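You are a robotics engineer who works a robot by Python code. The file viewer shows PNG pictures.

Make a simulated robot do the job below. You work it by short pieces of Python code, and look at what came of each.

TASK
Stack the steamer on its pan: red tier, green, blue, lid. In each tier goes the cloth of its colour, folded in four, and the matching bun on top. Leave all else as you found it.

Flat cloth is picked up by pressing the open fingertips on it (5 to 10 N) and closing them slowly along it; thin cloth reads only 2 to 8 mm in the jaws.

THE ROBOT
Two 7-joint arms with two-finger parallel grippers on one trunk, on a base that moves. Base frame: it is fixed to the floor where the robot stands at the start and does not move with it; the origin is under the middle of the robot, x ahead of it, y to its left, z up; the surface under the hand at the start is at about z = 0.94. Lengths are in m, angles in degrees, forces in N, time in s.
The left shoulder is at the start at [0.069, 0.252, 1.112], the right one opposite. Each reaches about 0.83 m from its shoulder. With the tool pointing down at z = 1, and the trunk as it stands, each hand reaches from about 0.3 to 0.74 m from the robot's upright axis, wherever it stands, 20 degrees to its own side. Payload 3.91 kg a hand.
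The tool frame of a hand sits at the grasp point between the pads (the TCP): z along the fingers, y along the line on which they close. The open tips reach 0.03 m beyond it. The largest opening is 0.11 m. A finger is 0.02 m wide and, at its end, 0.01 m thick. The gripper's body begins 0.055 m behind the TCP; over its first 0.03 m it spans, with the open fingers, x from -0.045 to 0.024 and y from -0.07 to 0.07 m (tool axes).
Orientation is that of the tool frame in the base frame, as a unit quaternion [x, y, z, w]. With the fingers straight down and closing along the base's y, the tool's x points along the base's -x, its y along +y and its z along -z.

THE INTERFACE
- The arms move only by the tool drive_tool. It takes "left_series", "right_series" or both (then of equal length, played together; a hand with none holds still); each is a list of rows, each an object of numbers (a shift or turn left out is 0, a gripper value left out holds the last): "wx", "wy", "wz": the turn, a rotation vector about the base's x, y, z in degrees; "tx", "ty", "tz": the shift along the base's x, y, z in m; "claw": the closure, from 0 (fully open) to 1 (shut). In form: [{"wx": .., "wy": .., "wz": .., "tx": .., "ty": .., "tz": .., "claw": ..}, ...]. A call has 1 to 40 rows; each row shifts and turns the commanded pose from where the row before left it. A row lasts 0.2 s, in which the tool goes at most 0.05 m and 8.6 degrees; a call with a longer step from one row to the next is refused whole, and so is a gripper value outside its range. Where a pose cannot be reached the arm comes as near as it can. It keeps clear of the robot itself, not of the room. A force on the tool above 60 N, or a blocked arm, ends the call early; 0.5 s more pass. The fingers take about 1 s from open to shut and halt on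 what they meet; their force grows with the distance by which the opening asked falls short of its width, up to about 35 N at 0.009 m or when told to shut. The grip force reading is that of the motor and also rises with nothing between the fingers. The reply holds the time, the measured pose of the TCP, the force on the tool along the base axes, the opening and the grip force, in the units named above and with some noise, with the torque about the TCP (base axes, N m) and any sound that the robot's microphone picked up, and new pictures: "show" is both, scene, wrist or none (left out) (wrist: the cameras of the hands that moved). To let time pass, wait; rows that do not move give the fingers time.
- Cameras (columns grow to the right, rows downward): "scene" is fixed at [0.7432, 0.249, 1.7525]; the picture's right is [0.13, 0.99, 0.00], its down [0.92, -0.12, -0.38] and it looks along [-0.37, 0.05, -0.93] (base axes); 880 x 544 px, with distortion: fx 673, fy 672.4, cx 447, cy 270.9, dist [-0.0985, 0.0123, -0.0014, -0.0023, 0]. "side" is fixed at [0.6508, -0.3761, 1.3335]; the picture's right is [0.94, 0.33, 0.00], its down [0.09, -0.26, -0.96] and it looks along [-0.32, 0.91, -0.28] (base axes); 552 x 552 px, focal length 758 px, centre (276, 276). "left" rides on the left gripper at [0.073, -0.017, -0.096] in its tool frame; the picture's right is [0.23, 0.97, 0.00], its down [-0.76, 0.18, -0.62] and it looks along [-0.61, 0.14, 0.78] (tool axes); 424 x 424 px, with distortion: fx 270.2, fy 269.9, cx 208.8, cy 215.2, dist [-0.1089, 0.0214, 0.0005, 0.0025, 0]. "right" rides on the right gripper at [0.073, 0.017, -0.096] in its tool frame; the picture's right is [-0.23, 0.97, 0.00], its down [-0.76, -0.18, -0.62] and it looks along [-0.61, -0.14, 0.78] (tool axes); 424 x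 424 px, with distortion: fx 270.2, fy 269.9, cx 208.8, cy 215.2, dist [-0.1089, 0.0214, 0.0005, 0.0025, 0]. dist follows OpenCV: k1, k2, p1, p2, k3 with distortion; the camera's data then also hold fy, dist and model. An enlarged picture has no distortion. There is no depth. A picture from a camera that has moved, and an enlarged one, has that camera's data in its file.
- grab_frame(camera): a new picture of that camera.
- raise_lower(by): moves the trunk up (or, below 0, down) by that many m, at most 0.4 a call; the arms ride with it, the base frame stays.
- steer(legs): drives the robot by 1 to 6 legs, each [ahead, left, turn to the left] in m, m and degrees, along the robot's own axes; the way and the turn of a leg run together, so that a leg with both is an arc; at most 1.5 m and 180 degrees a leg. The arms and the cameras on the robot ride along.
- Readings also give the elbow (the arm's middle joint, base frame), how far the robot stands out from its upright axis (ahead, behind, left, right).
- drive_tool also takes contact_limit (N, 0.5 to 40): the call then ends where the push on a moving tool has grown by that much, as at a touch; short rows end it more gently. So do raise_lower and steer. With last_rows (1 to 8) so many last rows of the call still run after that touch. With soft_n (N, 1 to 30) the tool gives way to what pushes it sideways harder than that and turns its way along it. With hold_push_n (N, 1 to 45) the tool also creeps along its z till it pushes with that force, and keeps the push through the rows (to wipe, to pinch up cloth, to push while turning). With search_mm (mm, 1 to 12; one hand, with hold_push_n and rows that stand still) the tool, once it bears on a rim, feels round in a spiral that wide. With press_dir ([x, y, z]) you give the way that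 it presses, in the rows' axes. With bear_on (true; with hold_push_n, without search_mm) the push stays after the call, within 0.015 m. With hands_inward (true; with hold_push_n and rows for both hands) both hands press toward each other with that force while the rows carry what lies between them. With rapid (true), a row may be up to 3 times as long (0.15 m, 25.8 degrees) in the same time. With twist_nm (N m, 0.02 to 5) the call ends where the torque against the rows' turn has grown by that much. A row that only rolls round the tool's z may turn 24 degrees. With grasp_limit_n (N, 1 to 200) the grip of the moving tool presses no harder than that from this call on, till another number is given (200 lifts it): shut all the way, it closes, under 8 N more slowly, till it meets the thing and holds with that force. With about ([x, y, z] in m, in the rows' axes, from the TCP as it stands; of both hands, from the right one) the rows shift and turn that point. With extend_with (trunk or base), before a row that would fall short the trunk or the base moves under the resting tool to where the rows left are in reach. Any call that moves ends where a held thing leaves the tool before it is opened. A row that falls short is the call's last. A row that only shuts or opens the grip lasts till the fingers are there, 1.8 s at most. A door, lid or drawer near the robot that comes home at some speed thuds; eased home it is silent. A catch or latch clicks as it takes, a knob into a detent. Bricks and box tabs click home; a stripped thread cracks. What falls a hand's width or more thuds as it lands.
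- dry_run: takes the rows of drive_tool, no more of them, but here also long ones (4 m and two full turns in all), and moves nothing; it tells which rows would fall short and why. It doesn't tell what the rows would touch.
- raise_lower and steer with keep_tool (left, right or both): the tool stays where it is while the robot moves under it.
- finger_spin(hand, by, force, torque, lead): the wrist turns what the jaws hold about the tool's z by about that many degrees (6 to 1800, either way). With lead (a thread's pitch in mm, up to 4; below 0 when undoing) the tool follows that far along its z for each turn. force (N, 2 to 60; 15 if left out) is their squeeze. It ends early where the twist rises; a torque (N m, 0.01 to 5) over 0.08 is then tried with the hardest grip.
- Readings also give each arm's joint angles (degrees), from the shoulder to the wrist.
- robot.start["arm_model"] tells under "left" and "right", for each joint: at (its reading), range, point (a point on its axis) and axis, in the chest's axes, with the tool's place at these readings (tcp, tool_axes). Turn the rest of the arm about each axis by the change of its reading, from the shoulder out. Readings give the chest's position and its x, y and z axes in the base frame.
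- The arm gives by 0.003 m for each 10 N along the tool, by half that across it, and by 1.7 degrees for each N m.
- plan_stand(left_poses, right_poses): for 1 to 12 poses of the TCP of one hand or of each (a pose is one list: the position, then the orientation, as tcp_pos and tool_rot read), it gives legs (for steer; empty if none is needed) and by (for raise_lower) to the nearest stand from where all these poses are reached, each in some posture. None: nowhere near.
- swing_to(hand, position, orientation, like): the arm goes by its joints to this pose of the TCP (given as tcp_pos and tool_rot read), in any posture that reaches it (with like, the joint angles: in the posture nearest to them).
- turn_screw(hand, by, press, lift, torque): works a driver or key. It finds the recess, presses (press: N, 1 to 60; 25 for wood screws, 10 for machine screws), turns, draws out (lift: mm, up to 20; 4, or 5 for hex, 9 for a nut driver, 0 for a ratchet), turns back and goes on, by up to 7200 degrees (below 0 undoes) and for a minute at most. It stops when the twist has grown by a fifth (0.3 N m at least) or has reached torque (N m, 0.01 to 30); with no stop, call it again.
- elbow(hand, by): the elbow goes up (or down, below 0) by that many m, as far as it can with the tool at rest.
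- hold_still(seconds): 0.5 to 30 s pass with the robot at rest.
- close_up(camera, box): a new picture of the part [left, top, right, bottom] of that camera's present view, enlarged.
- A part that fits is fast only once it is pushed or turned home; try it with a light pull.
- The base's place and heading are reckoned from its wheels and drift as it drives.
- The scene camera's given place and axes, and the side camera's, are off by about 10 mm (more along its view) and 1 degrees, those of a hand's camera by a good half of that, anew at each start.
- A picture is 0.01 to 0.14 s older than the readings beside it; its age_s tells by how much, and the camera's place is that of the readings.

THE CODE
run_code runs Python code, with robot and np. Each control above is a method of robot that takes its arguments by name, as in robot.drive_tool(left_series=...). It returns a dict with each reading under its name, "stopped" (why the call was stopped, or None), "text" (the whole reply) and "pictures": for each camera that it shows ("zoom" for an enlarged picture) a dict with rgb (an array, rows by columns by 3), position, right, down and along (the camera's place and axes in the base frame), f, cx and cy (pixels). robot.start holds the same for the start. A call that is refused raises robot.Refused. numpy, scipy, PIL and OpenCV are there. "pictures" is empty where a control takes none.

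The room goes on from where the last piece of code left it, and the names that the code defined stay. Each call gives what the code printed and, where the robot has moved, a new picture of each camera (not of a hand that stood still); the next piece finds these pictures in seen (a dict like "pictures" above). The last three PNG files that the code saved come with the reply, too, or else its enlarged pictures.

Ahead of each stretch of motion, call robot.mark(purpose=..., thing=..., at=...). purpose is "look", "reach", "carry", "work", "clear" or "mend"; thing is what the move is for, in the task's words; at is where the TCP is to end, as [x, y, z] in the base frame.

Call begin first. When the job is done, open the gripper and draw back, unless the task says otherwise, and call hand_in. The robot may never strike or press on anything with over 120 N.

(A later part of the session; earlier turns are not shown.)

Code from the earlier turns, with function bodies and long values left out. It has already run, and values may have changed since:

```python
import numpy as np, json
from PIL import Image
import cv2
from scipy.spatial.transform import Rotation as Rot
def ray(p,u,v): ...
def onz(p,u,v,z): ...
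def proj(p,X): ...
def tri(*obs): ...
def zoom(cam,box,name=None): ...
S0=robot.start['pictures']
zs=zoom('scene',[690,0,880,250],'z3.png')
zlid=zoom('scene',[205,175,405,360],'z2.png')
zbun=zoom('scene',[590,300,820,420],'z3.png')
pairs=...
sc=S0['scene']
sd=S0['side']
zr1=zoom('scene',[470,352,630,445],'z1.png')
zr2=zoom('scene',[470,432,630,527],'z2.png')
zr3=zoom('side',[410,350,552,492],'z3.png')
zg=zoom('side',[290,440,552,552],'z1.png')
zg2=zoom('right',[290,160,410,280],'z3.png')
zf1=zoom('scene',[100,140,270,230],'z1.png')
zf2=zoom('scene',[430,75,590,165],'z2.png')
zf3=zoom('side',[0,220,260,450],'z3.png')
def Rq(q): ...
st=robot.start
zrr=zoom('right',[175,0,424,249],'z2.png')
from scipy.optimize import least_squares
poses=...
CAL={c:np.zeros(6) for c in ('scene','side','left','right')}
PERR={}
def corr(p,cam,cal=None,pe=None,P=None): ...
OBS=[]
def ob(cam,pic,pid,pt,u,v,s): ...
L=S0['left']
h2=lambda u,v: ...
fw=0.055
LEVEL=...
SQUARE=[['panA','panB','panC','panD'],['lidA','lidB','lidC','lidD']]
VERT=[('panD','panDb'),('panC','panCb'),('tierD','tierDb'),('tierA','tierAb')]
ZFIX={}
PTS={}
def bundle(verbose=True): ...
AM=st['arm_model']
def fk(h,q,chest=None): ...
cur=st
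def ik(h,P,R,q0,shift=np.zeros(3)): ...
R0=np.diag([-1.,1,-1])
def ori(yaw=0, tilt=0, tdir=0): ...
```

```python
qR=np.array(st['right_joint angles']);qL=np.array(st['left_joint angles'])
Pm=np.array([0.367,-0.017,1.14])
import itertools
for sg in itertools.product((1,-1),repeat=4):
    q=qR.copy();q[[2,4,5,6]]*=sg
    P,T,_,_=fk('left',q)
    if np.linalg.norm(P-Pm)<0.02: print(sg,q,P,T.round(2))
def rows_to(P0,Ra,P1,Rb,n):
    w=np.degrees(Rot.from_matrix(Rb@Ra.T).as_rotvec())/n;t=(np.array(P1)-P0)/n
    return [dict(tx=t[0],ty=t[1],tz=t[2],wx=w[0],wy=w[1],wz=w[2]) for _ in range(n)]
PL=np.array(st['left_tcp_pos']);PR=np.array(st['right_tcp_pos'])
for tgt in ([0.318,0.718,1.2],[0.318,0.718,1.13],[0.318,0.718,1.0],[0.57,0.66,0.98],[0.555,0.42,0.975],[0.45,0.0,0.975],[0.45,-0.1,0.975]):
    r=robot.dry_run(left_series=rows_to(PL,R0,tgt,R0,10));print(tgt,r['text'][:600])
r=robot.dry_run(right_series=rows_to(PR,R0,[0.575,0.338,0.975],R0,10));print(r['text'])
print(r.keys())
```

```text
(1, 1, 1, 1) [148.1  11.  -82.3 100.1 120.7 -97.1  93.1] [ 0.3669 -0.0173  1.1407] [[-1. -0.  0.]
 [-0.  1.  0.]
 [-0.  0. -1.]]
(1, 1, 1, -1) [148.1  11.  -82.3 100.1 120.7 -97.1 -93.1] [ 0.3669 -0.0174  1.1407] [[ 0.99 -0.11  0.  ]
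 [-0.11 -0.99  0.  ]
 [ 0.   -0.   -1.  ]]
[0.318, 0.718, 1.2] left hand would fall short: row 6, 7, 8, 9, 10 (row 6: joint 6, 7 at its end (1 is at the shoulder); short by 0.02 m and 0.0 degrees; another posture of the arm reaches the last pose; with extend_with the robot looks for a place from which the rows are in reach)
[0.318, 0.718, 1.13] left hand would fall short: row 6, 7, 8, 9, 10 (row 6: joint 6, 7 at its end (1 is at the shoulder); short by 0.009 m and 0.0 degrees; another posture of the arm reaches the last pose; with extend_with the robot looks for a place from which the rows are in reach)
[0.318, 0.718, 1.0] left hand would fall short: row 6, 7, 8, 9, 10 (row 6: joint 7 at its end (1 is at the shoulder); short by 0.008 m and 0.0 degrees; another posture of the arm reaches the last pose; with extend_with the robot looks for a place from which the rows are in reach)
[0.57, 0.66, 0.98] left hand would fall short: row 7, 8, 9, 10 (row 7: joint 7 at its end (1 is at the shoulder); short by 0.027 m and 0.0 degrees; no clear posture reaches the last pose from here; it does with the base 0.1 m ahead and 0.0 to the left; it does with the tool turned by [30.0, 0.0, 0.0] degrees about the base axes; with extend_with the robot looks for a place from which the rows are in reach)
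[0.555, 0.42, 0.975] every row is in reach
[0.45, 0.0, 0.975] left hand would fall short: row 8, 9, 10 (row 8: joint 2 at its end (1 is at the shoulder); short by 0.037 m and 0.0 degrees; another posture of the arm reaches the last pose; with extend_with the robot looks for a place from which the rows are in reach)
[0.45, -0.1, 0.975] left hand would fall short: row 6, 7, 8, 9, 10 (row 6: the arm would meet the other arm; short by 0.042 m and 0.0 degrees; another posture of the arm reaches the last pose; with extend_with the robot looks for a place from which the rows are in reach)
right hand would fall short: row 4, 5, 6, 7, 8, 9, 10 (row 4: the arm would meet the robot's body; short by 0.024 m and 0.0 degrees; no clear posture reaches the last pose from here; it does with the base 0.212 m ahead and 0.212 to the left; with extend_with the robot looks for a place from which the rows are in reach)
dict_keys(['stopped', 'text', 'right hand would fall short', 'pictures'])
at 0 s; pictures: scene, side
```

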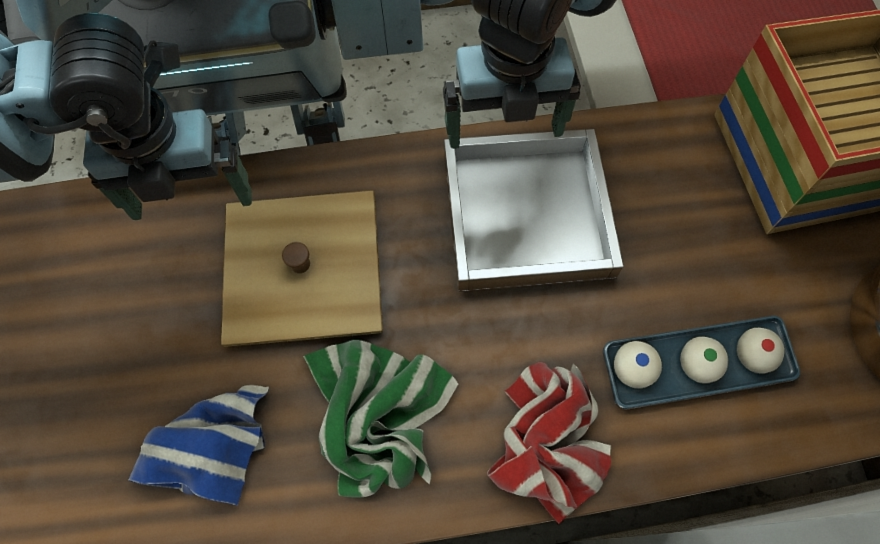

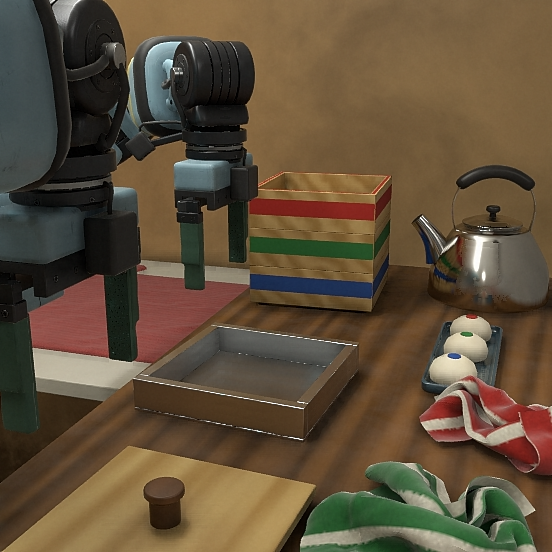

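```python
def C(p,cam): return corr(p,cam)
za=zoom('scene',[520,0,740,136],'z1.png')
zb2=zoom('side',[0,240,260,500],'z2.png')
zc=zoom('scene',[120,0,460,210],'z3.png')
scC=C(sc,'scene');sdC=C(sd,'side')
def line_from(p1,a1,b1,p2,a2,b2):
    o2,d=ray(p2,*a2);_,e=ray(p2,*b2);n=np.cross(d,e)
    out=[]
    for uv in (a1,b1):
        o,dd=ray(p1,*uv);out.append(o+dd*((o2-o)@n)/(dd@n))
    return out
print(line_from(scC,(622,0),(657,101),sdC,(33,347),(150,362)))
print(line_from(scC,(568,12),(597,106),sdC,(33,381),(105,391)))
```

```text
[array([-0.125 ,  0.6843,  0.832 ]), array([0.1038, 0.686 , 0.8335])]
[array([-0.1227,  0.5854,  0.8158]), array([0.0905, 0.5885, 0.8177])]
at 0 s; pictures: z1.png, z2.png, z3.png
```

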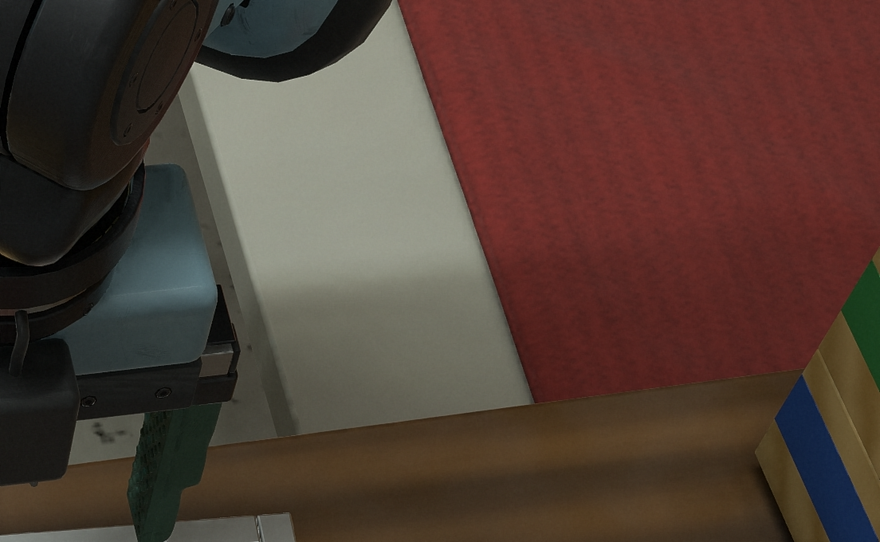

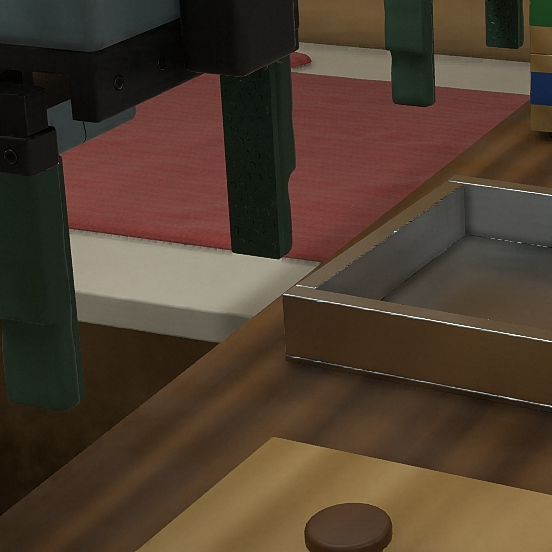

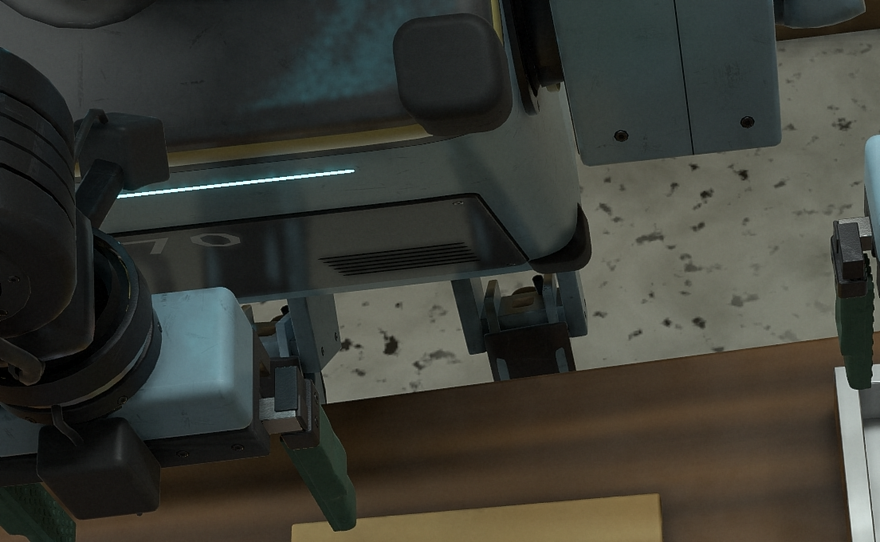

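```python
rng=np.random.default_rng(0)
def margin(h,q):
    rg=np.array(AM[h]['range']);return np.minimum(q-rg[:,0],rg[:,1]-q)
def sols(h,P,R,n=25):
    rg=np.array(AM[h]['range']);out=[]
    for i in range(n):
        q,e,a=ik(h,np.array(P),R,rng.uniform(rg[:,0],rg[:,1]))
        if e<1 and a<0.5: out.append(q)
    return out
for q in sorted(sols('left',[0.318,0.498,1.2],ori(4.5),60),key=lambda q:q[0]):
    print(q.round(0),fk('left',q)[2][3],margin('left',q).min().round(0))
```

```text
[ 48. 141. -14. 103. 139. -91.   2.] [0.0122 0.465  1.3634] 6.0
[  50.  114.    9.  103.  -58.  113. -159.] [0.0458 0.553  1.2554] 2.0
[  50.  114.    9.  103.  122. -113.   21.] [0.0456 0.553  1.2555] 2.0
[  50.  114.    9.  103.  122. -113.   21.] [0.0456 0.553  1.2555] 2.0
[  50.  114.    9.  103.  122. -113.   21.] [0.0456 0.553  1.2555] 2.0
[  50.  114.    9.  103.  122. -113.   21.] [0.0456 0.553  1.2555] 2.0
[  50.  114.    9.  103.  122. -113.   21.] [0.0456 0.553  1.2555] 2.0
[ 50. 135.  -9. 103. 134. -96.   7.] [0.0137 0.4916 1.3385] 12.0
[  51.  118.    5.  103.  -56.  109. -161.] [0.0366 0.5438 1.2718] 6.0
[  51.  118.    5.  103.  124. -109.   19.] [0.0364 0.5437 1.272 ] 6.0
[  51.  125.   -1.  103.  128. -104.   15.] [0.0246 0.5261 1.2981] 11.0
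[  51.  125.   -1.  103.  128. -104.   15.] [0.0248 0.5265 1.2976] 11.0
[  51.  124.   -0.  103.  -53.  105. -165.] [0.0261 0.5288 1.2944] 7.0
[142.  -9.  62. 103.  58. 113.  79.] [0.3694 0.225  1.2555] 2.0
[142.  -9.  62. 103.  58. 113.  79.] [0.3694 0.225  1.2555] 2.0
[142.  -9.  62. 103.  58. 113.  79.] [0.3694 0.225  1.2555] 2.0
[142.  -9.  62. 103.  58. 113.  79.] [0.3694 0.225  1.2555] 2.0
[ 147.  -12.   68.  103. -125. -108.  -98.] [0.356  0.2127 1.2783] 7.0
[147. -12.  68. 103.  55. 108.  82.] [0.3559 0.2127 1.2785] 7.0
[149. -12.  70. 103.  54. 106.  83.] [0.35   0.2087 1.2873] 9.0
[167. -15.  90. 103.  42.  92.  97.] [0.2868 0.1926 1.3582] 3.0
[ 168.  -15.   91.  103. -139.  -91.  -83.] [0.2843 0.1925 1.3604] 2.0
[ 168.  -15.   91.  103. -139.  -91.  -83.] [0.2842 0.1925 1.3605] 2.0
[ 168.  -15.   91.  103. -139.  -91.  -83.] [0.2842 0.1925 1.3605] 2.0
[ 168.  -15.   91.  103. -139.  -91.  -83.] [0.2842 0.1925 1.3605] 2.0
at 0 s; pictures: none, as the robot has not moved
```

```python
def wp_rows(P0,Ra,wps):
    rows=[]
    for P,R in wps:
        rows+=rows_to(np.array(P0,float),Ra,P,R,1);P0,Ra=P,R
    return rows
def dry(h,wps,state=None):
    s=state or cur
    r=robot.dry_run(**{h+'_series':wp_rows(s[h+'_tcp_pos'],Rq(s[h+'_tool_rot']),wps)});return r['text']
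b=np.array([0,0.22,0])
W=lambda *p:np.array(p)-b
print(dry('left',[(W(.318,.718,1.2),ori(4.5)),(W(.318,.718,1.13),ori(4.5)),(W(.318,.718,1.17),ori(4.5)),(W(.336,.312,1.1),ori(-2.6)),(W(.336,.312,1.04),ori(-2.6)),(W(.336,.312,1.12),ori(-2.6)),(W(.553,.424,1.1),ori(0)),(W(.553,.424,.975),ori(90)),(W(.5,.424,1.25),ori(90)),([.5,.13,1.2],ori(90)),([.3,.13,1.0],ori(90))]))
print(dry('right',[(W(.45,.15,1.14),ori(0)),(W(.573,.338,1.05),ori(45)),(W(.573,.338,.975),ori(45)),(W(.5,.2,1.25),ori(90)),([.5,-.13,1.2],ori(90)),([.3,-.13,1.0],ori(90))]))
for P,y in (([.336,.09,1.04],0),([.3,.13,1.0],-90),([.25,.13,1.0],-90),([.5,.13,1.25],-90),([.553,.204,.975],-90)):
    print(P,y)
    ss=sols('left',P,ori(y),40);ss.sort(key=lambda q:-margin('left',q).min())
    for q in ss[:5]: print('  ',q.round(0),fk('left',q)[2][3],margin('left',q).min().round(0))
```

```text
left hand would fall short: row 4, 5, 6, 9, 10, 11 (row 4: the arm would meet the other arm; short by 0.019 m and 0.0 degrees; another posture of the arm reaches the last pose; with extend_with the robot looks for a place from which the rows are in reach)
right hand would fall short: row 2, 3 (row 2: the arm would meet the robot's body; short by 0.039 m and 7.0 degrees; another posture of the arm reaches the last pose; with extend_with the robot looks for a place from which the rows are in reach)
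[0.336, 0.09, 1.04] 0
   [146.  31. -94. 128. 115. -84.  95.] [0.3365 0.3982 1.2485] 16.0
   [144.  31. -91. 128. 114. -86.  96.] [0.3412 0.3986 1.2384] 16.0
   [148.  31. -96. 128. -64.  82. -86.] [0.3318 0.3973 1.2582] 16.0
   [128.  30. -76. 128. -71. 100. -79.] [0.3671 0.3911 1.1696] 15.0
   [ 128.   29.  -75.  128.  108. -100.  101.] [0.3678 0.3906 1.1672] 15.0
[0.3, 0.13, 1.0] -90
   [141.  39. -94. 141. 109. -83.  10.] [0.3273 0.4364 1.216 ] 3.0
   [124.  38. -77. 141. 105. -97.  15.] [0.3484 0.4317 1.1458] 3.0
   [-27. 143.  75. 141. 112. -74.   7.] [0.3081 0.4299 1.2628] 3.0
   [ 115.   35.  -68.  141.  -76.  105. -163.] [0.3572 0.4204 1.1024] 3.0
   [ 107.   32.  -60.  141.  -78.  113. -161.] [0.3619 0.4049 1.0641] 2.0
[0.25, 0.13, 1.0] -90
[0.5, 0.13, 1.25] -90
   [156.  21. -90.  71. -60. 113. 146.] [0.3243 0.3455 1.3061] 2.0
   [156.  21. -90.  71. -60. 113. 146.] [0.3243 0.3455 1.3061] 2.0
   [ 156.   21.  -90.   71.  120. -113.  -34.] [0.3242 0.3456 1.3062] 2.0
   [156.  21. -90.  71. -60. 113. 146.] [0.3243 0.3455 1.3061] 2.0
   [ 156.   21.  -90.   71.  120. -113.  -34.] [0.3242 0.3456 1.3062] 2.0
[0.553, 0.204, 0.975] -90
   [ 142.   35. -116.   92.  109.  -79.  -40.] [0.3383 0.4199 1.216 ] 28.0
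   [120.  38. -83.  92. -89.  98. 144.] [0.3497 0.4325 1.1233] 17.0
   [ 116.   37.  -78.   92.   88. -101.  -36.] [0.3512 0.4303 1.1069] 14.0
   [116.  37. -76.  92. -92. 102. 144.] [0.3516 0.4297 1.1036] 13.0
   [ 104.   33.  -59.   92.   77. -113.  -38.] [0.3555 0.4125 1.0516] 2.0
at 0 s; pictures: scene, side
```

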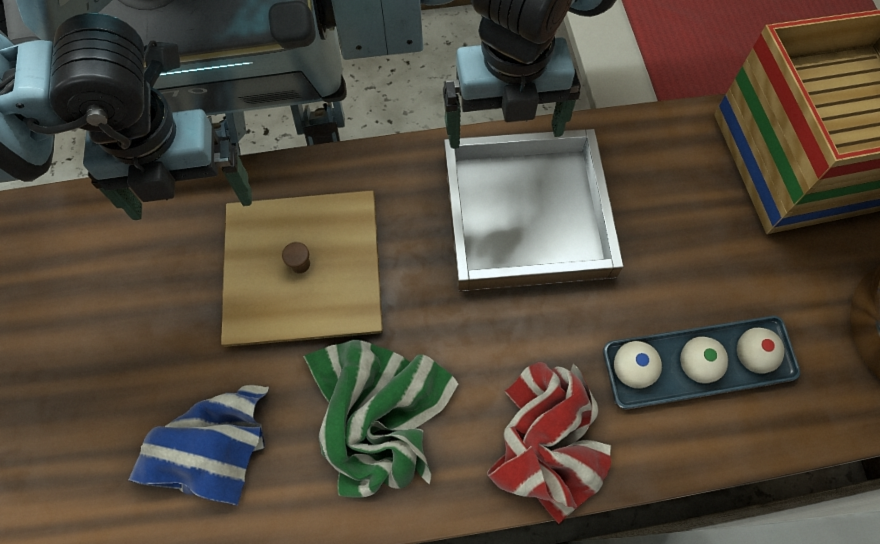

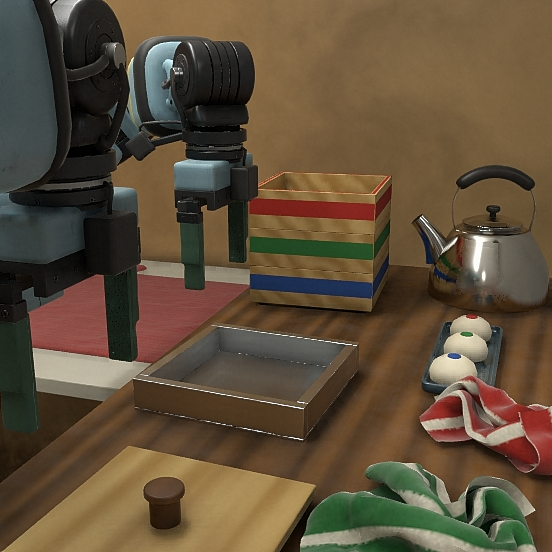

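```python
import re
def short(t):
    return 'ok' if 'every row' in t else re.sub(r'; with extend_with.*','',t.split('fall short:')[1])[:150]
for bx,by in ((0,0.24),(0,0.27),(0.03,0.24),(0.05,0.24)):
    b=np.array([bx,by,0])
    for yaw,tilt,td in ((0,0,0),(35,0,0),(90,0,0),(35,10,35),(0,10,0)):
        t=dry('right',[(W(.4,.05,1.14),ori(0)),(W(.578,.345,1.03),ori(yaw,tilt,td)),(W(.578,.345,.973),ori(yaw,tilt,td))])
        print(bx,by,yaw,tilt,short(t))
print(robot.plan_stand(right_poses=[[.578,.345,.973]+list(Rot.from_matrix(ori(35)).as_quat())],left_poses=[[.56,.43,.98]+list(Rot.from_matrix(ori(0)).as_quat())])['text'])
```

```text
0 0.24 0 0  row 2, 3 (row 2: the arm would meet the robot's body; short by 0.023 m and 0.0 degrees; no clear posture reaches the last pose from here; it does wit
0 0.24 35 0  row 2, 3 (row 2: the arm would meet the robot's body; short by 0.023 m and 2.0 degrees; no clear posture reaches the last pose from here; it does wit
0 0.24 90 0  row 2, 3 (row 2: the arm would meet the robot's body; short by 0.022 m and 5.0 degrees; no clear posture reaches the last pose from here; it does wit
0 0.24 35 10 ok
0 0.24 0 10 ok
0 0.27 0 0 ok
0 0.27 35 0 ok
0 0.27 90 0 ok
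0 0.27 35 10 ok
0 0.27 0 10 ok
0.03 0.24 0 0 ok
0.03 0.24 35 0 ok
0.03 0.24 90 0 ok
0.03 0.24 35 10 ok
0.03 0.24 0 10 ok
0.05 0.24 0 0 ok
0.05 0.24 35 0 ok
0.05 0.24 90 0 ok
0.05 0.24 35 10 ok
0.05 0.24 0 10 ok
legs: [[0.075, 0.3, 0.0]]
by: 0.0
at 0 s; pictures: scene, side
```

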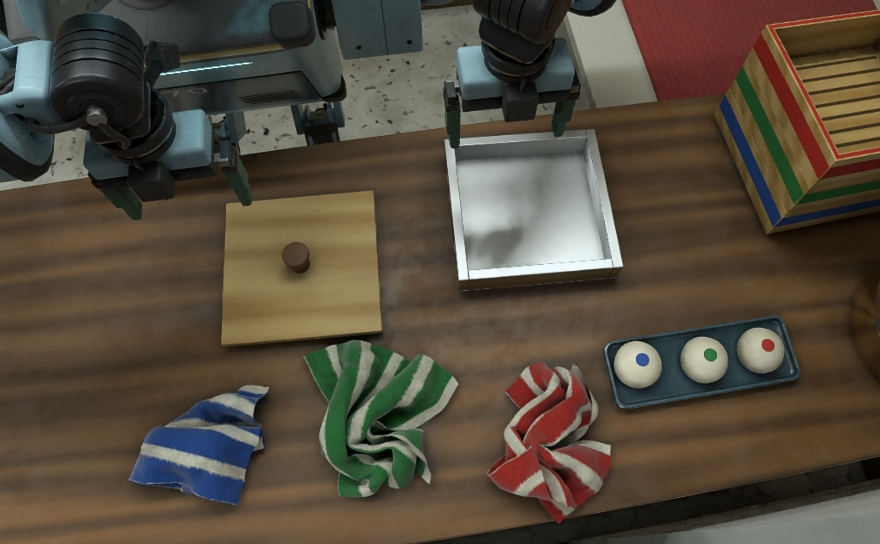

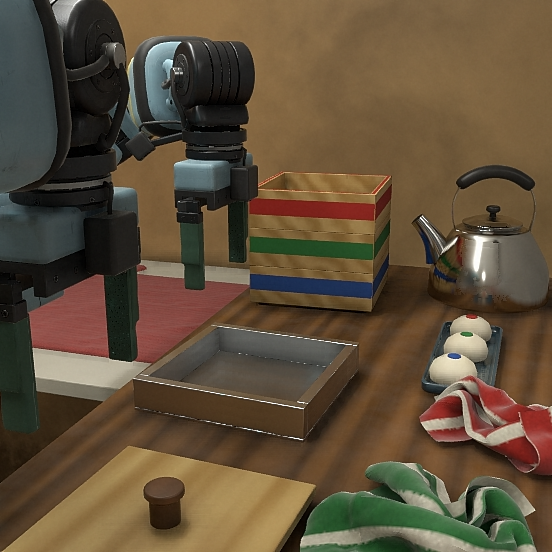

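```python
def dry2(wl,wr,s=None):
    s=s or cur
    return robot.dry_run(left_series=wp_rows(s['left_tcp_pos'],Rq(s['left_tool_rot']),wl),right_series=wp_rows(s['right_tcp_pos'],Rq(s['right_tool_rot']),wr))['text']
b=np.array([0,0.25,0])
base=[(W(.318,.718,1.2),ori(4.5)),(W(.318,.718,1.13),ori(4.5)),(W(.318,.718,1.17),ori(4.5)),(W(.336,.312,1.1),ori(-2.6)),(W(.336,.312,1.04),ori(-2.6)),(W(.336,.312,1.12),ori(-2.6)),(W(.553,.424,1.1),ori(0)),(W(.553,.424,.975),ori(0))]
def t(ex):
    wl=base+ex;wr=[([.367,-.233,1.14],R0)]*len(wl);print(short(dry2(wl,wr)))
t([])
for tilt in (0,20,40):
    t([(W(.5,.424,1.28),ori(90,tilt,0))])
    t([(W(.5,.424,1.28),ori(90,tilt,0)),([.45,.13,1.25],ori(90,tilt,0)),([.4,.13,1.0],ori(90,0,0)),([.35,.13,1.0],ori(90,0,0))])
for z in (1.07,1.01):
    print(short(dry('left',[(W(.318,.718,1.2),ori(4.5)),(W(.318,.718,z),ori(4.5))])))
o,d=ray(scC,345,98)
for y in (0.12,0.14,0.16,0.18): print(o+d*(y-o[1])/d[1])
```

```text
row 4, 5, 6, 7, 8 (row 4: joint 2 at its end (1 is at the shoulder); short by 0.041 m and 1.0 degrees; another posture of the arm reaches the last po
 row 4, 5, 6, 7, 8, 9 (row 4: joint 2 at its end (1 is at the shoulder); short by 0.041 m and 1.0 degrees; another posture of the arm reaches the last
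 row 4, 5, 6, 7, 8, 9, 10, 11 (row 4: joint 2 at its end (1 is at the shoulder); short by 0.041 m and 1.0 degrees; another posture of the arm reaches 
 row 4, 5, 6, 7, 8, 9 (row 4: joint 2 at its end (1 is at the shoulder); short by 0.041 m and 1.0 degrees; another posture of the arm reaches the last
 row 4, 5, 6, 7, 8, 9, 10 (row 4: joint 2 at its end (1 is at the shoulder); short by 0.041 m and 1.0 degrees; another posture of the arm reaches the 
 row 4, 5, 6, 7, 8 (row 4: joint 2 at its end (1 is at the shoulder); short by 0.041 m and 1.0 degrees; another posture of the arm reaches the last po
 row 4, 5, 6, 7, 8 (row 4: joint 2 at its end (1 is at the shoulder); short by 0.041 m and 1.0 degrees; another posture of the arm reaches the last po
ok
ok
[-0.4601  0.12    0.2056]
[-0.271   0.14    0.4477]
[-0.0819  0.16    0.6897]
[0.1071 0.18   0.9318]
at 0 s; pictures: scene, side
```

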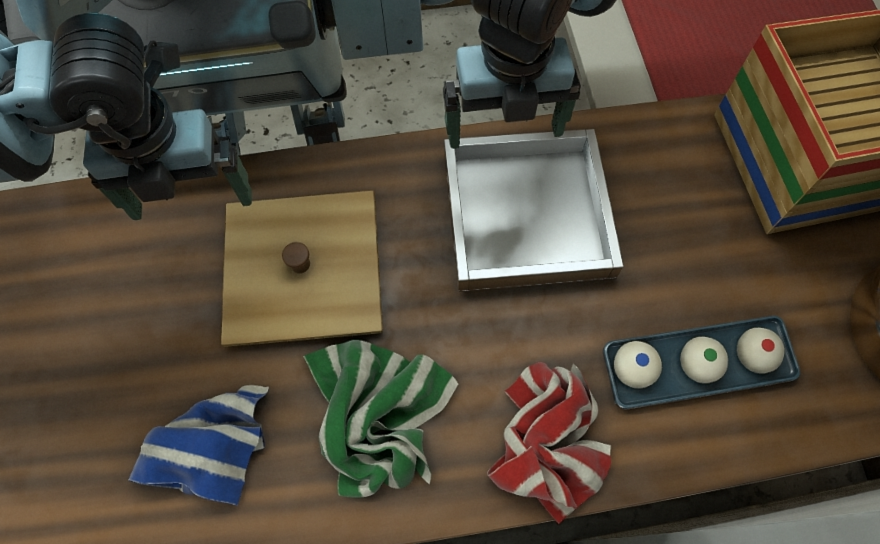

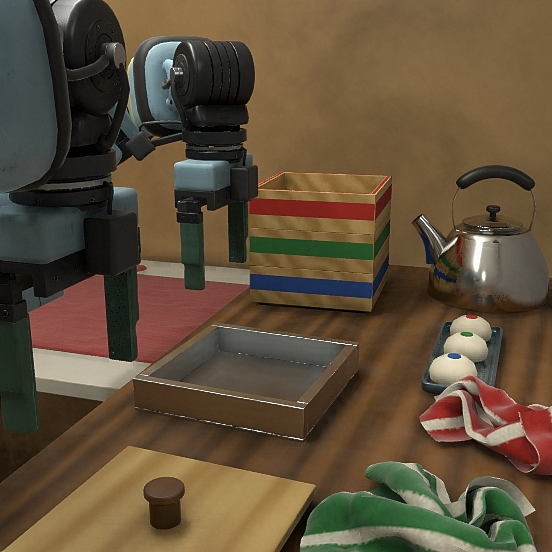

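```python
def wallpt(c,yaw,side,half=0.094):
    a=np.radians(yaw+side);return np.array([c[0]+half*np.cos(a),c[1]+half*np.sin(a)])
A_=PTS['tierA'][:2];D_=PTS['tierD'][:2];e=(D_-A_)/np.linalg.norm(D_-A_);tc=(A_+D_)/2+0.098*np.array([-e[1],e[0]]);tyaw=np.degrees(np.arctan2(e[1],e[0]))
pc=np.mean([PTS['pan'+k][:2] for k in 'ABCD'],0);e=PTS['panD']+PTS['panC']-PTS['panA']-PTS['panB'];pyaw=np.degrees(np.arctan2(e[1],e[0]))
print(tc,tyaw,pc,pyaw)
for side,hy in ((0,90),(90,0),(90,180)):
    g=wallpt(tc,tyaw,side);p=wallpt(pc,pyaw,side);print(side,hy,g,p)
    for zt_,zp_ in ((1.13,1.04),(1.07,1.10),(1.01,1.16)):
        base=[(W(.36,.7,1.2),ori(hy/2)),(W(*g,1.2),ori(tyaw+hy)),(W(*g,zt_),ori(tyaw+hy)),(W(*g,max(zt_,zp_)+.04),ori(tyaw+hy)),(W(*p,zp_+.04),ori(pyaw+hy)),(W(*p,zp_),ori(pyaw+hy)),(W(*p,zp_+.06),ori(pyaw+hy))]
        t([])
    ss=sols('left',W(*g,1.19),ori(tyaw+hy),40);ss=[q for q in ss if q[1]<90 and q[2]<0];ss.sort(key=lambda q:-margin('left',q).min())
    for q in ss[:4]: print('  ',q.round(0),fk('left',q)[2][3],margin('left',q).min().round(0))
```

```text
[0.3102 0.8113] 4.467188245446919 [0.3403 0.4083] -2.6441286545101628
0 90 [0.4039 0.8186] [0.4342 0.404 ]
ok
ok
ok
90 0 [0.3029 0.905 ] [0.3447 0.5022]
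 row 2, 3, 4, 5 (row 2: joint 6, 7 at its end (1 is at the shoulder); short by 0.097 m and 2.0 degrees; another posture of the arm reaches the last po
 row 2, 3, 4, 5 (row 2: joint 6, 7 at its end (1 is at the shoulder); short by 0.097 m and 2.0 degrees; another posture of the arm reaches the last po
 row 2, 3, 4, 5 (row 2: joint 6, 7 at its end (1 is at the shoulder); short by 0.097 m and 2.0 degrees; another posture of the arm reaches the last po
90 180 [0.3029 0.905 ] [0.3447 0.5022]
ok
ok
ok
at 0 s; pictures: scene, side
```

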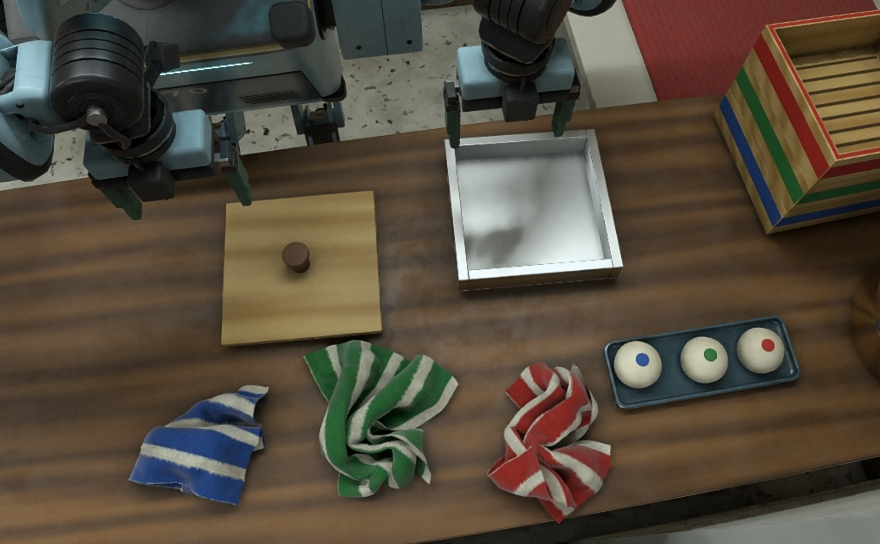

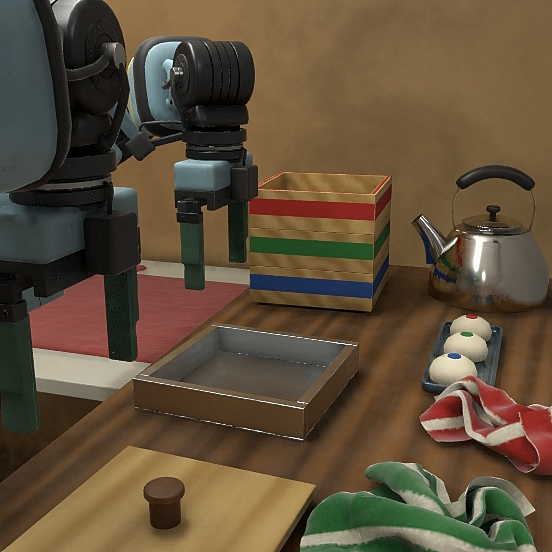

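```python
Mi=np.diag([1,-1,1.])
def mir(wps): return [(Mi@np.array(P),Mi@R@Mi) for P,R in wps]
g=wallpt(tc,tyaw,0);p=wallpt(pc,pyaw,0)
for hy in (-90,):
  for zt_,zp_ in ((1.13,1.04),(1.07,1.10),(1.01,1.16)):
    base=[(W(.43,.55,1.15),ori(hy/2)),(W(*g,zt_+.05),ori(tyaw+hy)),(W(*g,zt_),ori(tyaw+hy)),(W(*g,zt_+.03),ori(tyaw+hy)),(W(.42,.62,max(zt_,zp_)+.03),ori(hy)),(W(*p,zp_+.03),ori(pyaw+hy)),(W(*p,zp_),ori(pyaw+hy)),(W(*p,zp_+.06),ori(pyaw+hy))]
    print(short(dry('right',mir(base))))
for tilt in (0,20,40):
    print(tilt,short(dry('right',mir([([.5,.15,1.1],ori(-90)),([.5,.15,1.30],ori(-90,tilt,0)),([.5,.13,1.2],ori(-90,tilt,0)),([.38,.13,1.1],ori(-90,0,0)),([.36,.13,.975],ori(-90,0,0))]))))
print(onz(sdC,495,308,0.943),onz(sdC,432,290,0.943))
o,d=ray(sdC,415,217)
for y in (0.8,0.85,0.9,0.95): print(o+d*(y-o[1])/d[1])
```

```text
row 2, 3, 4, 5 (row 2: joint 1, 6 at its end (1 is at the shoulder); short by 0.125 m and 19.0 degrees; another posture of the arm reaches the last p
 row 2 (row 2: joint 1, 6 at its end (1 is at the shoulder); short by 0.046 m and 7.0 degrees; another posture of the arm reaches the last pose
ok
0 ok
20 ok
40 ok
[0.594  0.8322 0.943 ] [0.4833 0.9008 0.943 ]
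[0.4638 0.8    1.09  ]
[0.456  0.85   1.0801]
[0.4481 0.9    1.0702]
[0.4402 0.95   1.0602]
at 0 s; pictures: scene, side
```

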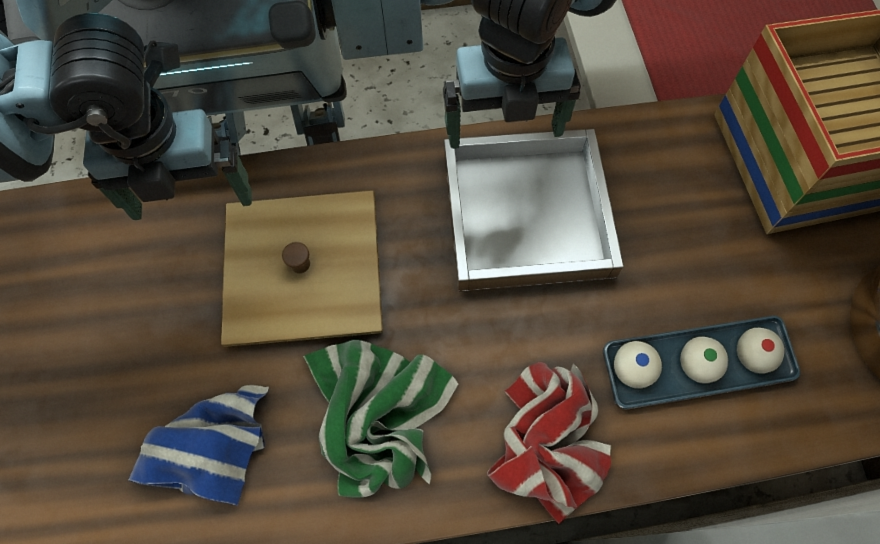

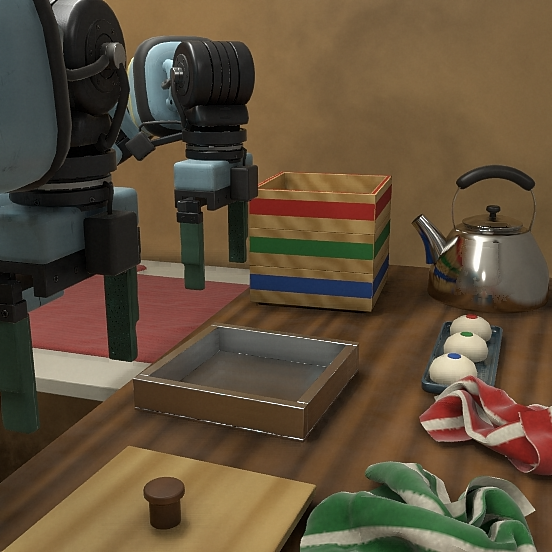

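```python
from scipy.spatial.transform import Slerp
from scipy.interpolate import PchipInterpolator
def pose(h,s=None):
    s=s or cur;return np.array(s[h+'_tcp_pos'],float),Rq(s[h+'_tool_rot'])
def claw(w): return float(np.clip(1-w/0.11,0,1))
def path(h,wps,s=None):
    # wps: (P,R,width or None); returns function of u in [0,len]
    P0,Ra=pose(h,s);Ps=[P0]+[np.array(w[0],float) for w in wps];Rs=[Ra]+[w[1] for w in wps]
    k=np.arange(len(Ps));return Ps,Rs,[None]+[w[2] if len(w)>2 else None for w in wps]
def plan(L=None,R=None,v=0.04,w=7.5,ease=True,s=None):
    hs={h:path(h,x,s) for h,x in (('left',L),('right',R)) if x}
    n=len(next(iter(hs.values()))[0])
    d=np.zeros(n-1)
    for Ps,Rs,_ in hs.values():
        for i in range(n-1):
            d[i]=max(d[i],np.linalg.norm(Ps[i+1]-Ps[i])/v,np.degrees(Rot.from_matrix(Rs[i+1]@Rs[i].T).magnitude())/w,0.3)
    T=np.r_[0,np.cumsum(d)];N=max(1,int(np.ceil(T[-1]+(1.0 if ease and T[-1]>1.5 else 0))))
    while True:
        sp=np.ones(N)
        if ease and N>=3: sp[0]=0.55;sp[-1]=0.45
        u=np.r_[0,np.cumsum(sp)]/sp.sum()*T[-1];u[-1]=T[-1];out={};ok=True
        for h,(Ps,Rs,Ws) in hs.items():
            X=PchipInterpolator(T,np.array(Ps))(u) if n>2 else np.array([np.interp(u,T,np.array(Ps)[:,j]) for j in range(3)]).T
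            Q=Slerp(T,Rot.from_matrix(np.array(Rs)))(u);rows=[]
            for i in range(N):
                t=X[i+1]-X[i];r=np.degrees((Q[i+1]*Q[i].inv()).as_rotvec())
                if np.linalg.norm(t)>0.0495 or np.linalg.norm(r)>8.5: ok=False
                row=dict(tx=t[0],ty=t[1],tz=t[2],wx=r[0],wy=r[1],wz=r[2]);row={a:float(x) for a,x in row.items()}
                seg=min(np.searchsorted(T,u[i]+1e-9,side='right'),n-1)
                if Ws[seg] is not None: row['claw']=claw(Ws[seg])
                rows.append(row)
            out[h+'_series']=rows
        if ok: return out
        N+=1
def rep(r,hands=('left','right')):
    global cur
    cur=r
    print('t',r['time'],'stopped',r['stopped'])
    for h in hands:
        P,R=pose(h,r);print(h,P,'yaw %.1f'%np.degrees(np.arctan2(-R[0,1],R[1,1])),'z',R[:,2].round(3),'w',r[h+'_gripper_width'],'g',r[h+'_grasp_force'],'F',r[h+'_ft_force'],'T',r[h+'_ft_torque'],'q',np.round(r[h+'_joint angles']))
    for l in r['text'].split('\n'):
        if not re.match(r'(time|left_|right_|trunk travel|stands out|chest)',l): print('  |',l)
def go(L=None,R=None,v=0.04,w=7.5,ease=True,check=True,tail=0,**kw):
    pl=plan(L,R,v,w,ease)
    for k in pl: pl[k]+=[{} for _ in range(tail)]
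    for k in pl:
        pl[k]=[(x if x else dict(tz=0.0)) for x in pl[k]]
    if check:
        t=robot.dry_run(**pl)['text']
        if 'every row' not in t: print('NOT RUN:',t);raise RuntimeError('short')
    r=robot.drive_tool(**pl,**kw);rep(r,[k[:-7] for k in pl]);return r
def mark(p,t,at): robot.mark(purpose=p,thing=t,at=[float(x) for x in at])
mark('reach','red tier',[g[0],g[1],1.2])
go(L=[([0.345,0.45,1.19],ori(45),0.05),([g[0],g[1]-0.25,1.205],ori(tyaw+90),0.05)])
r=robot.steer(legs=[[0,0.25,0]],keep_tool='right');rep(r);print(r['stands out'],r['chest position'])
```

```text
t 3.2 stopped None
left [0.404  0.5689 1.2048] yaw 94.5 z [-0.004  0.004 -1.   ] w 0.0505 g 0.0 F [0.0, -0.1, -0.1] T [0.01, 0.01, -0.01] q [ 26. 130.   5.  76. -51. 100. -93.]
  | left joints allow a turn about the tool's z of: [80.0, -280.0]
  | robot x, y, heading: [0.0014, -0.0021, 0.3]
t 8.9 stopped None
left [0.4064 0.816  1.2049] yaw 94.2 z [-0.004  0.007 -1.   ] w 0.0505 g 0.1 F [0.1, 0.0, 0.1] T [0.0, 0.02, 0.0] q [ 26. 130.   5.  76. -51. 100. -93.]
right [0.368  0.0145 1.1409] yaw -0.2 z [-0.    -0.004 -1.   ] w 0.1099 g 0.2 F [0.1, 0.2, 0.1] T [-0.03, 0.02, 0.0] q [ 145.   53.  -78.  120.  122. -109.   75.]
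  | robot x, y, heading: [0.0008, 0.2478, -0.1]
[0.47, 0.3, 0.62, 0.57] [0.0528, 0.2482, 1.1211]
at 9 s; pictures: scene, left, side
```

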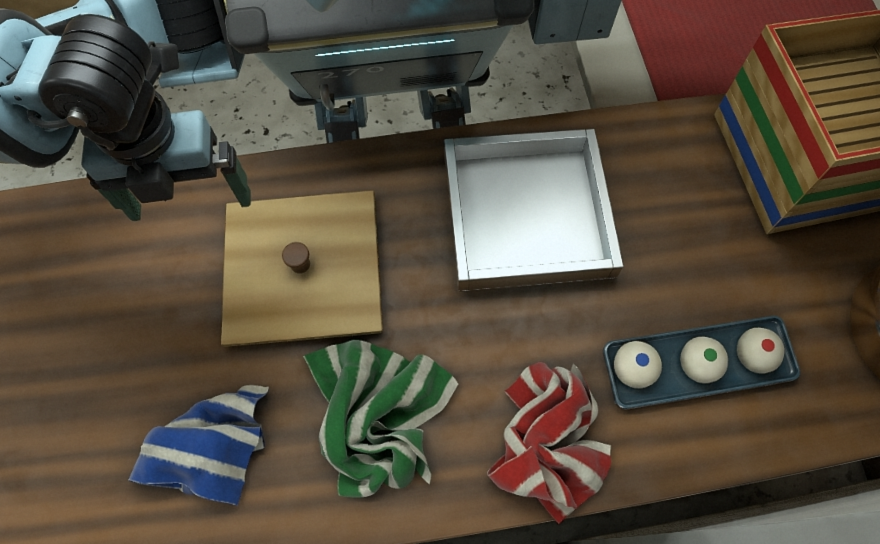

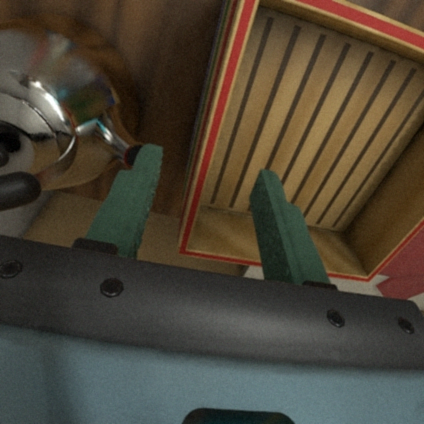

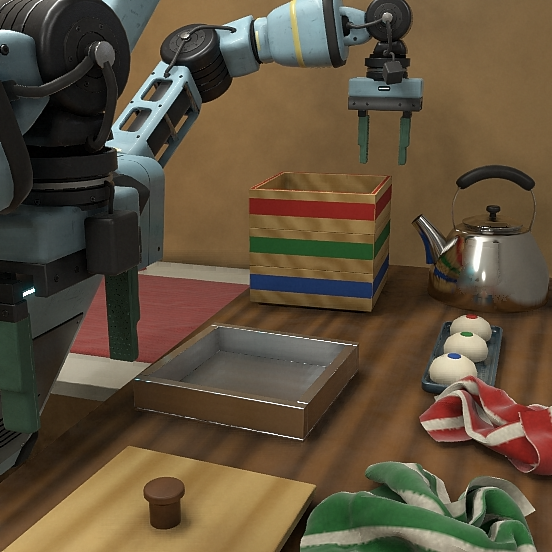

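```python
def hand(h):
    return C(robot.grab_frame(camera=h)['pictures'][h],h)
def Z(cam,box,name=None): return C(zoom(cam,box,name),cam)
def draw(p,pts,name,lines=(),scale=1):
    im=np.ascontiguousarray(p['rgb']).copy()
    if scale!=1: im=cv2.resize(im,None,fx=scale,fy=scale,interpolation=cv2.INTER_CUBIC)
    f=lambda X:(proj(p,X)+0.5)*scale-0.5
    for L_ in lines:
        L_=np.array(L_,float);LL=np.concatenate([np.linspace(L_[i],L_[i+1],10) for i in range(len(L_)-1)])
        cv2.polylines(im,[np.round(f(LL)*16).astype(np.int32)],False,(0,255,255),1,cv2.LINE_AA,4)
    for X in pts:
        u,v=f(X)[0];cv2.circle(im,(int(round(u)),int(round(v))),3,(255,0,255),-1)
    Image.fromarray(im).save(name)
def square(c,yaw,half,z):
    return [[c[0]+half*2**.5*np.cos(np.radians(yaw+45+90*i)),c[1]+half*2**.5*np.sin(np.radians(yaw+45+90*i)),z] for i in range(5)]
hl=hand('left');draw(hl,[],'z1.png',[square(tc,tyaw,0.098,1.136),square(tc,tyaw,0.09,1.136),square(tc,tyaw,0.09,1.086)],2)
zs2=Z('side',[330,70,460,260],'z2.png')
print('spout',tri((hl,131,155),(sdC,417,218)))
P,R=pose('left');print(proj(zs2,[P+R@[0,.03,.03],P+R@[0,-.03,.03]]))
```

```text
spout (array([0.459 , 0.8731, 1.075 ]), [0.0033788440908843333, 0.0033788440908844542])
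[[186.3033 260.7354]
 [296.001  264.3618]]
at 9 s; pictures: z1.png, z2.png
```

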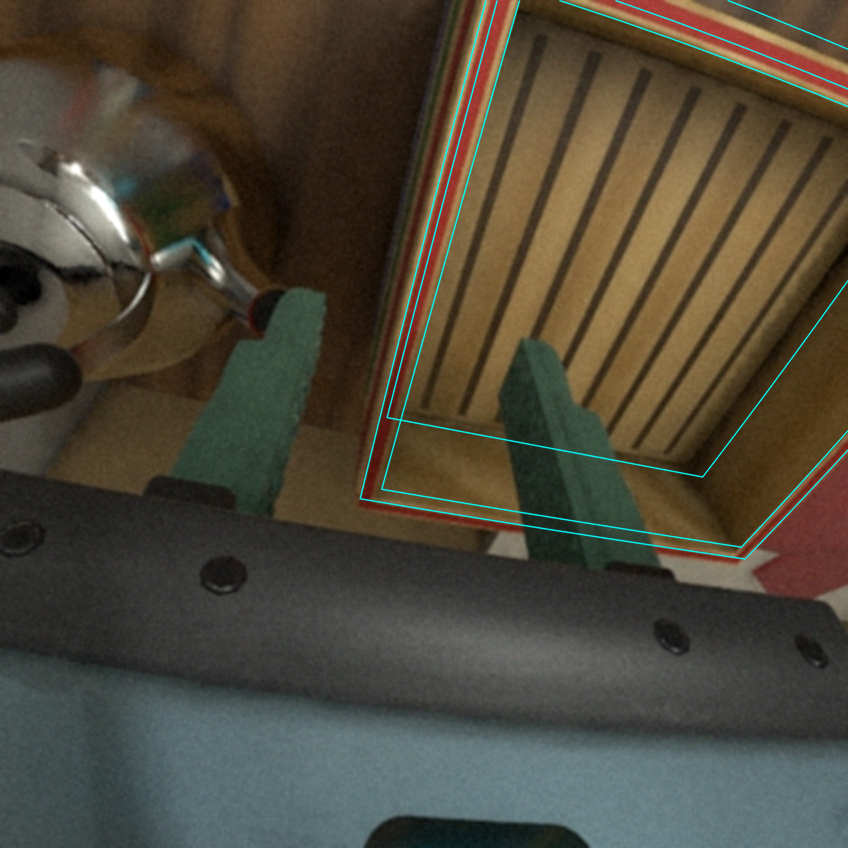

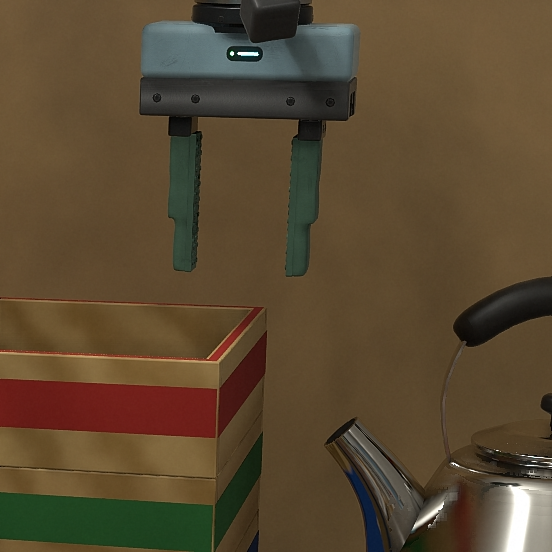

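```python
G=np.array([0.4035,0.822,1.132])
mark('reach','red tier',G)
go(L=[(G,ori(tyaw+90),0.035)],v=0.03)
r=robot.drive_tool(left_series=[dict(claw=1.0)],grasp_limit_n=200);rep(r,['left'])
r=robot.hold_still(seconds=0.5);rep(r,['left'])
```

```text
t 10.0 stopped None
left [0.4037 0.8217 1.1315] yaw 94.3 z [ 0.003  0.003 -1.   ] w 0.0354 g 0.1 F [0.0, 0.0, 0.4] T [-0.01, 0.0, 0.01] q [ 30. 123.  -1.  87. -57.  92. -89.]
  | left joints allow a turn about the tool's z of: [90.0, -280.0]
  | robot x, y, heading: [0.0008, 0.2479, -0.1]
t 10.5 stopped None
left [0.4039 0.822  1.1314] yaw 94.3 z [ 0.006 -0.005 -1.   ] w 0.0089 g 34.3 F [0.2, 0.3, 0.2] T [0.07, -0.18, 0.03] q [ 30. 123.  -1.  86. -57.  92. -89.]
  | left joints allow a turn about the tool's z of: [90.0, -280.0]
  | robot x, y, heading: [0.0009, 0.2479, -0.1]
t 11.0 stopped None
left [0.4038 0.822  1.1314] yaw 94.3 z [ 0.006 -0.005 -1.   ] w 0.0089 g 35.0 F [0.2, 0.2, 0.3] T [-0.02, -0.1, 0.0] q [ 30. 123.  -1.  86. -57.  92. -89.]
  | robot x, y, heading: [0.0008, 0.2479, -0.1]
at 11 s; pictures: scene, left, side
```

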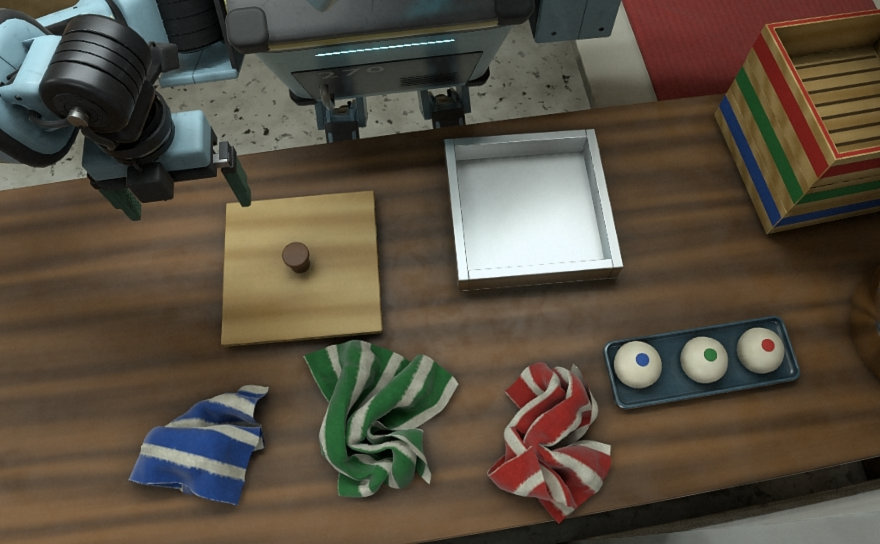

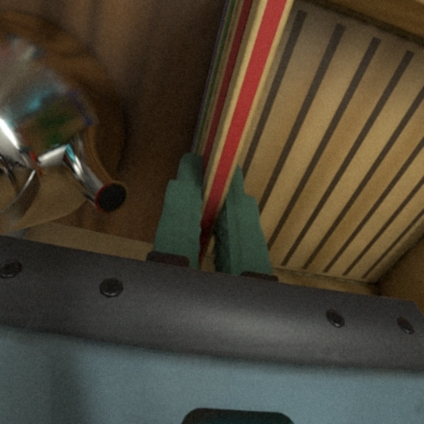

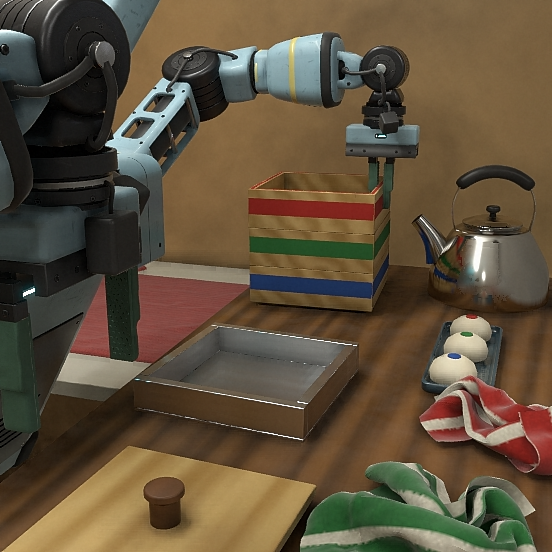

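```python
pp=wallpt(pc,pyaw,0,0.093)
mark('carry','red tier',[pp[0],pp[1],1.04])
go(L=[(G+[0,0,0.035],ori(tyaw+90)),([0.425,0.62,1.165],ori(90+1)),([pp[0],pp[1]+0.03,1.10],ori(pyaw+90)),([pp[0],pp[1],1.066],ori(pyaw+90))],v=0.035,tail=2)
zq1=Z('scene',[430,80,660,310],'z1.png');zq2=Z('side',[120,220,380,480],'z2.png')
```

```text
t 14.5 stopped None
left [0.4327 0.4043 1.0662] yaw 87.5 z [ 0.     0.006 -1.   ] w 0.0089 g 34.9 F [0.3, -0.1, -3.3] T [0.0, -0.26, 0.01] q [-18. 144.  64. 114. -58.  79. -26.]
  | left joints allow a turn about the tool's z of: [150.0, -200.0]
  | robot x, y, heading: [0.0008, 0.2479, -0.1]
at 15 s; pictures: scene, left, side, z1.png, z2.png
```

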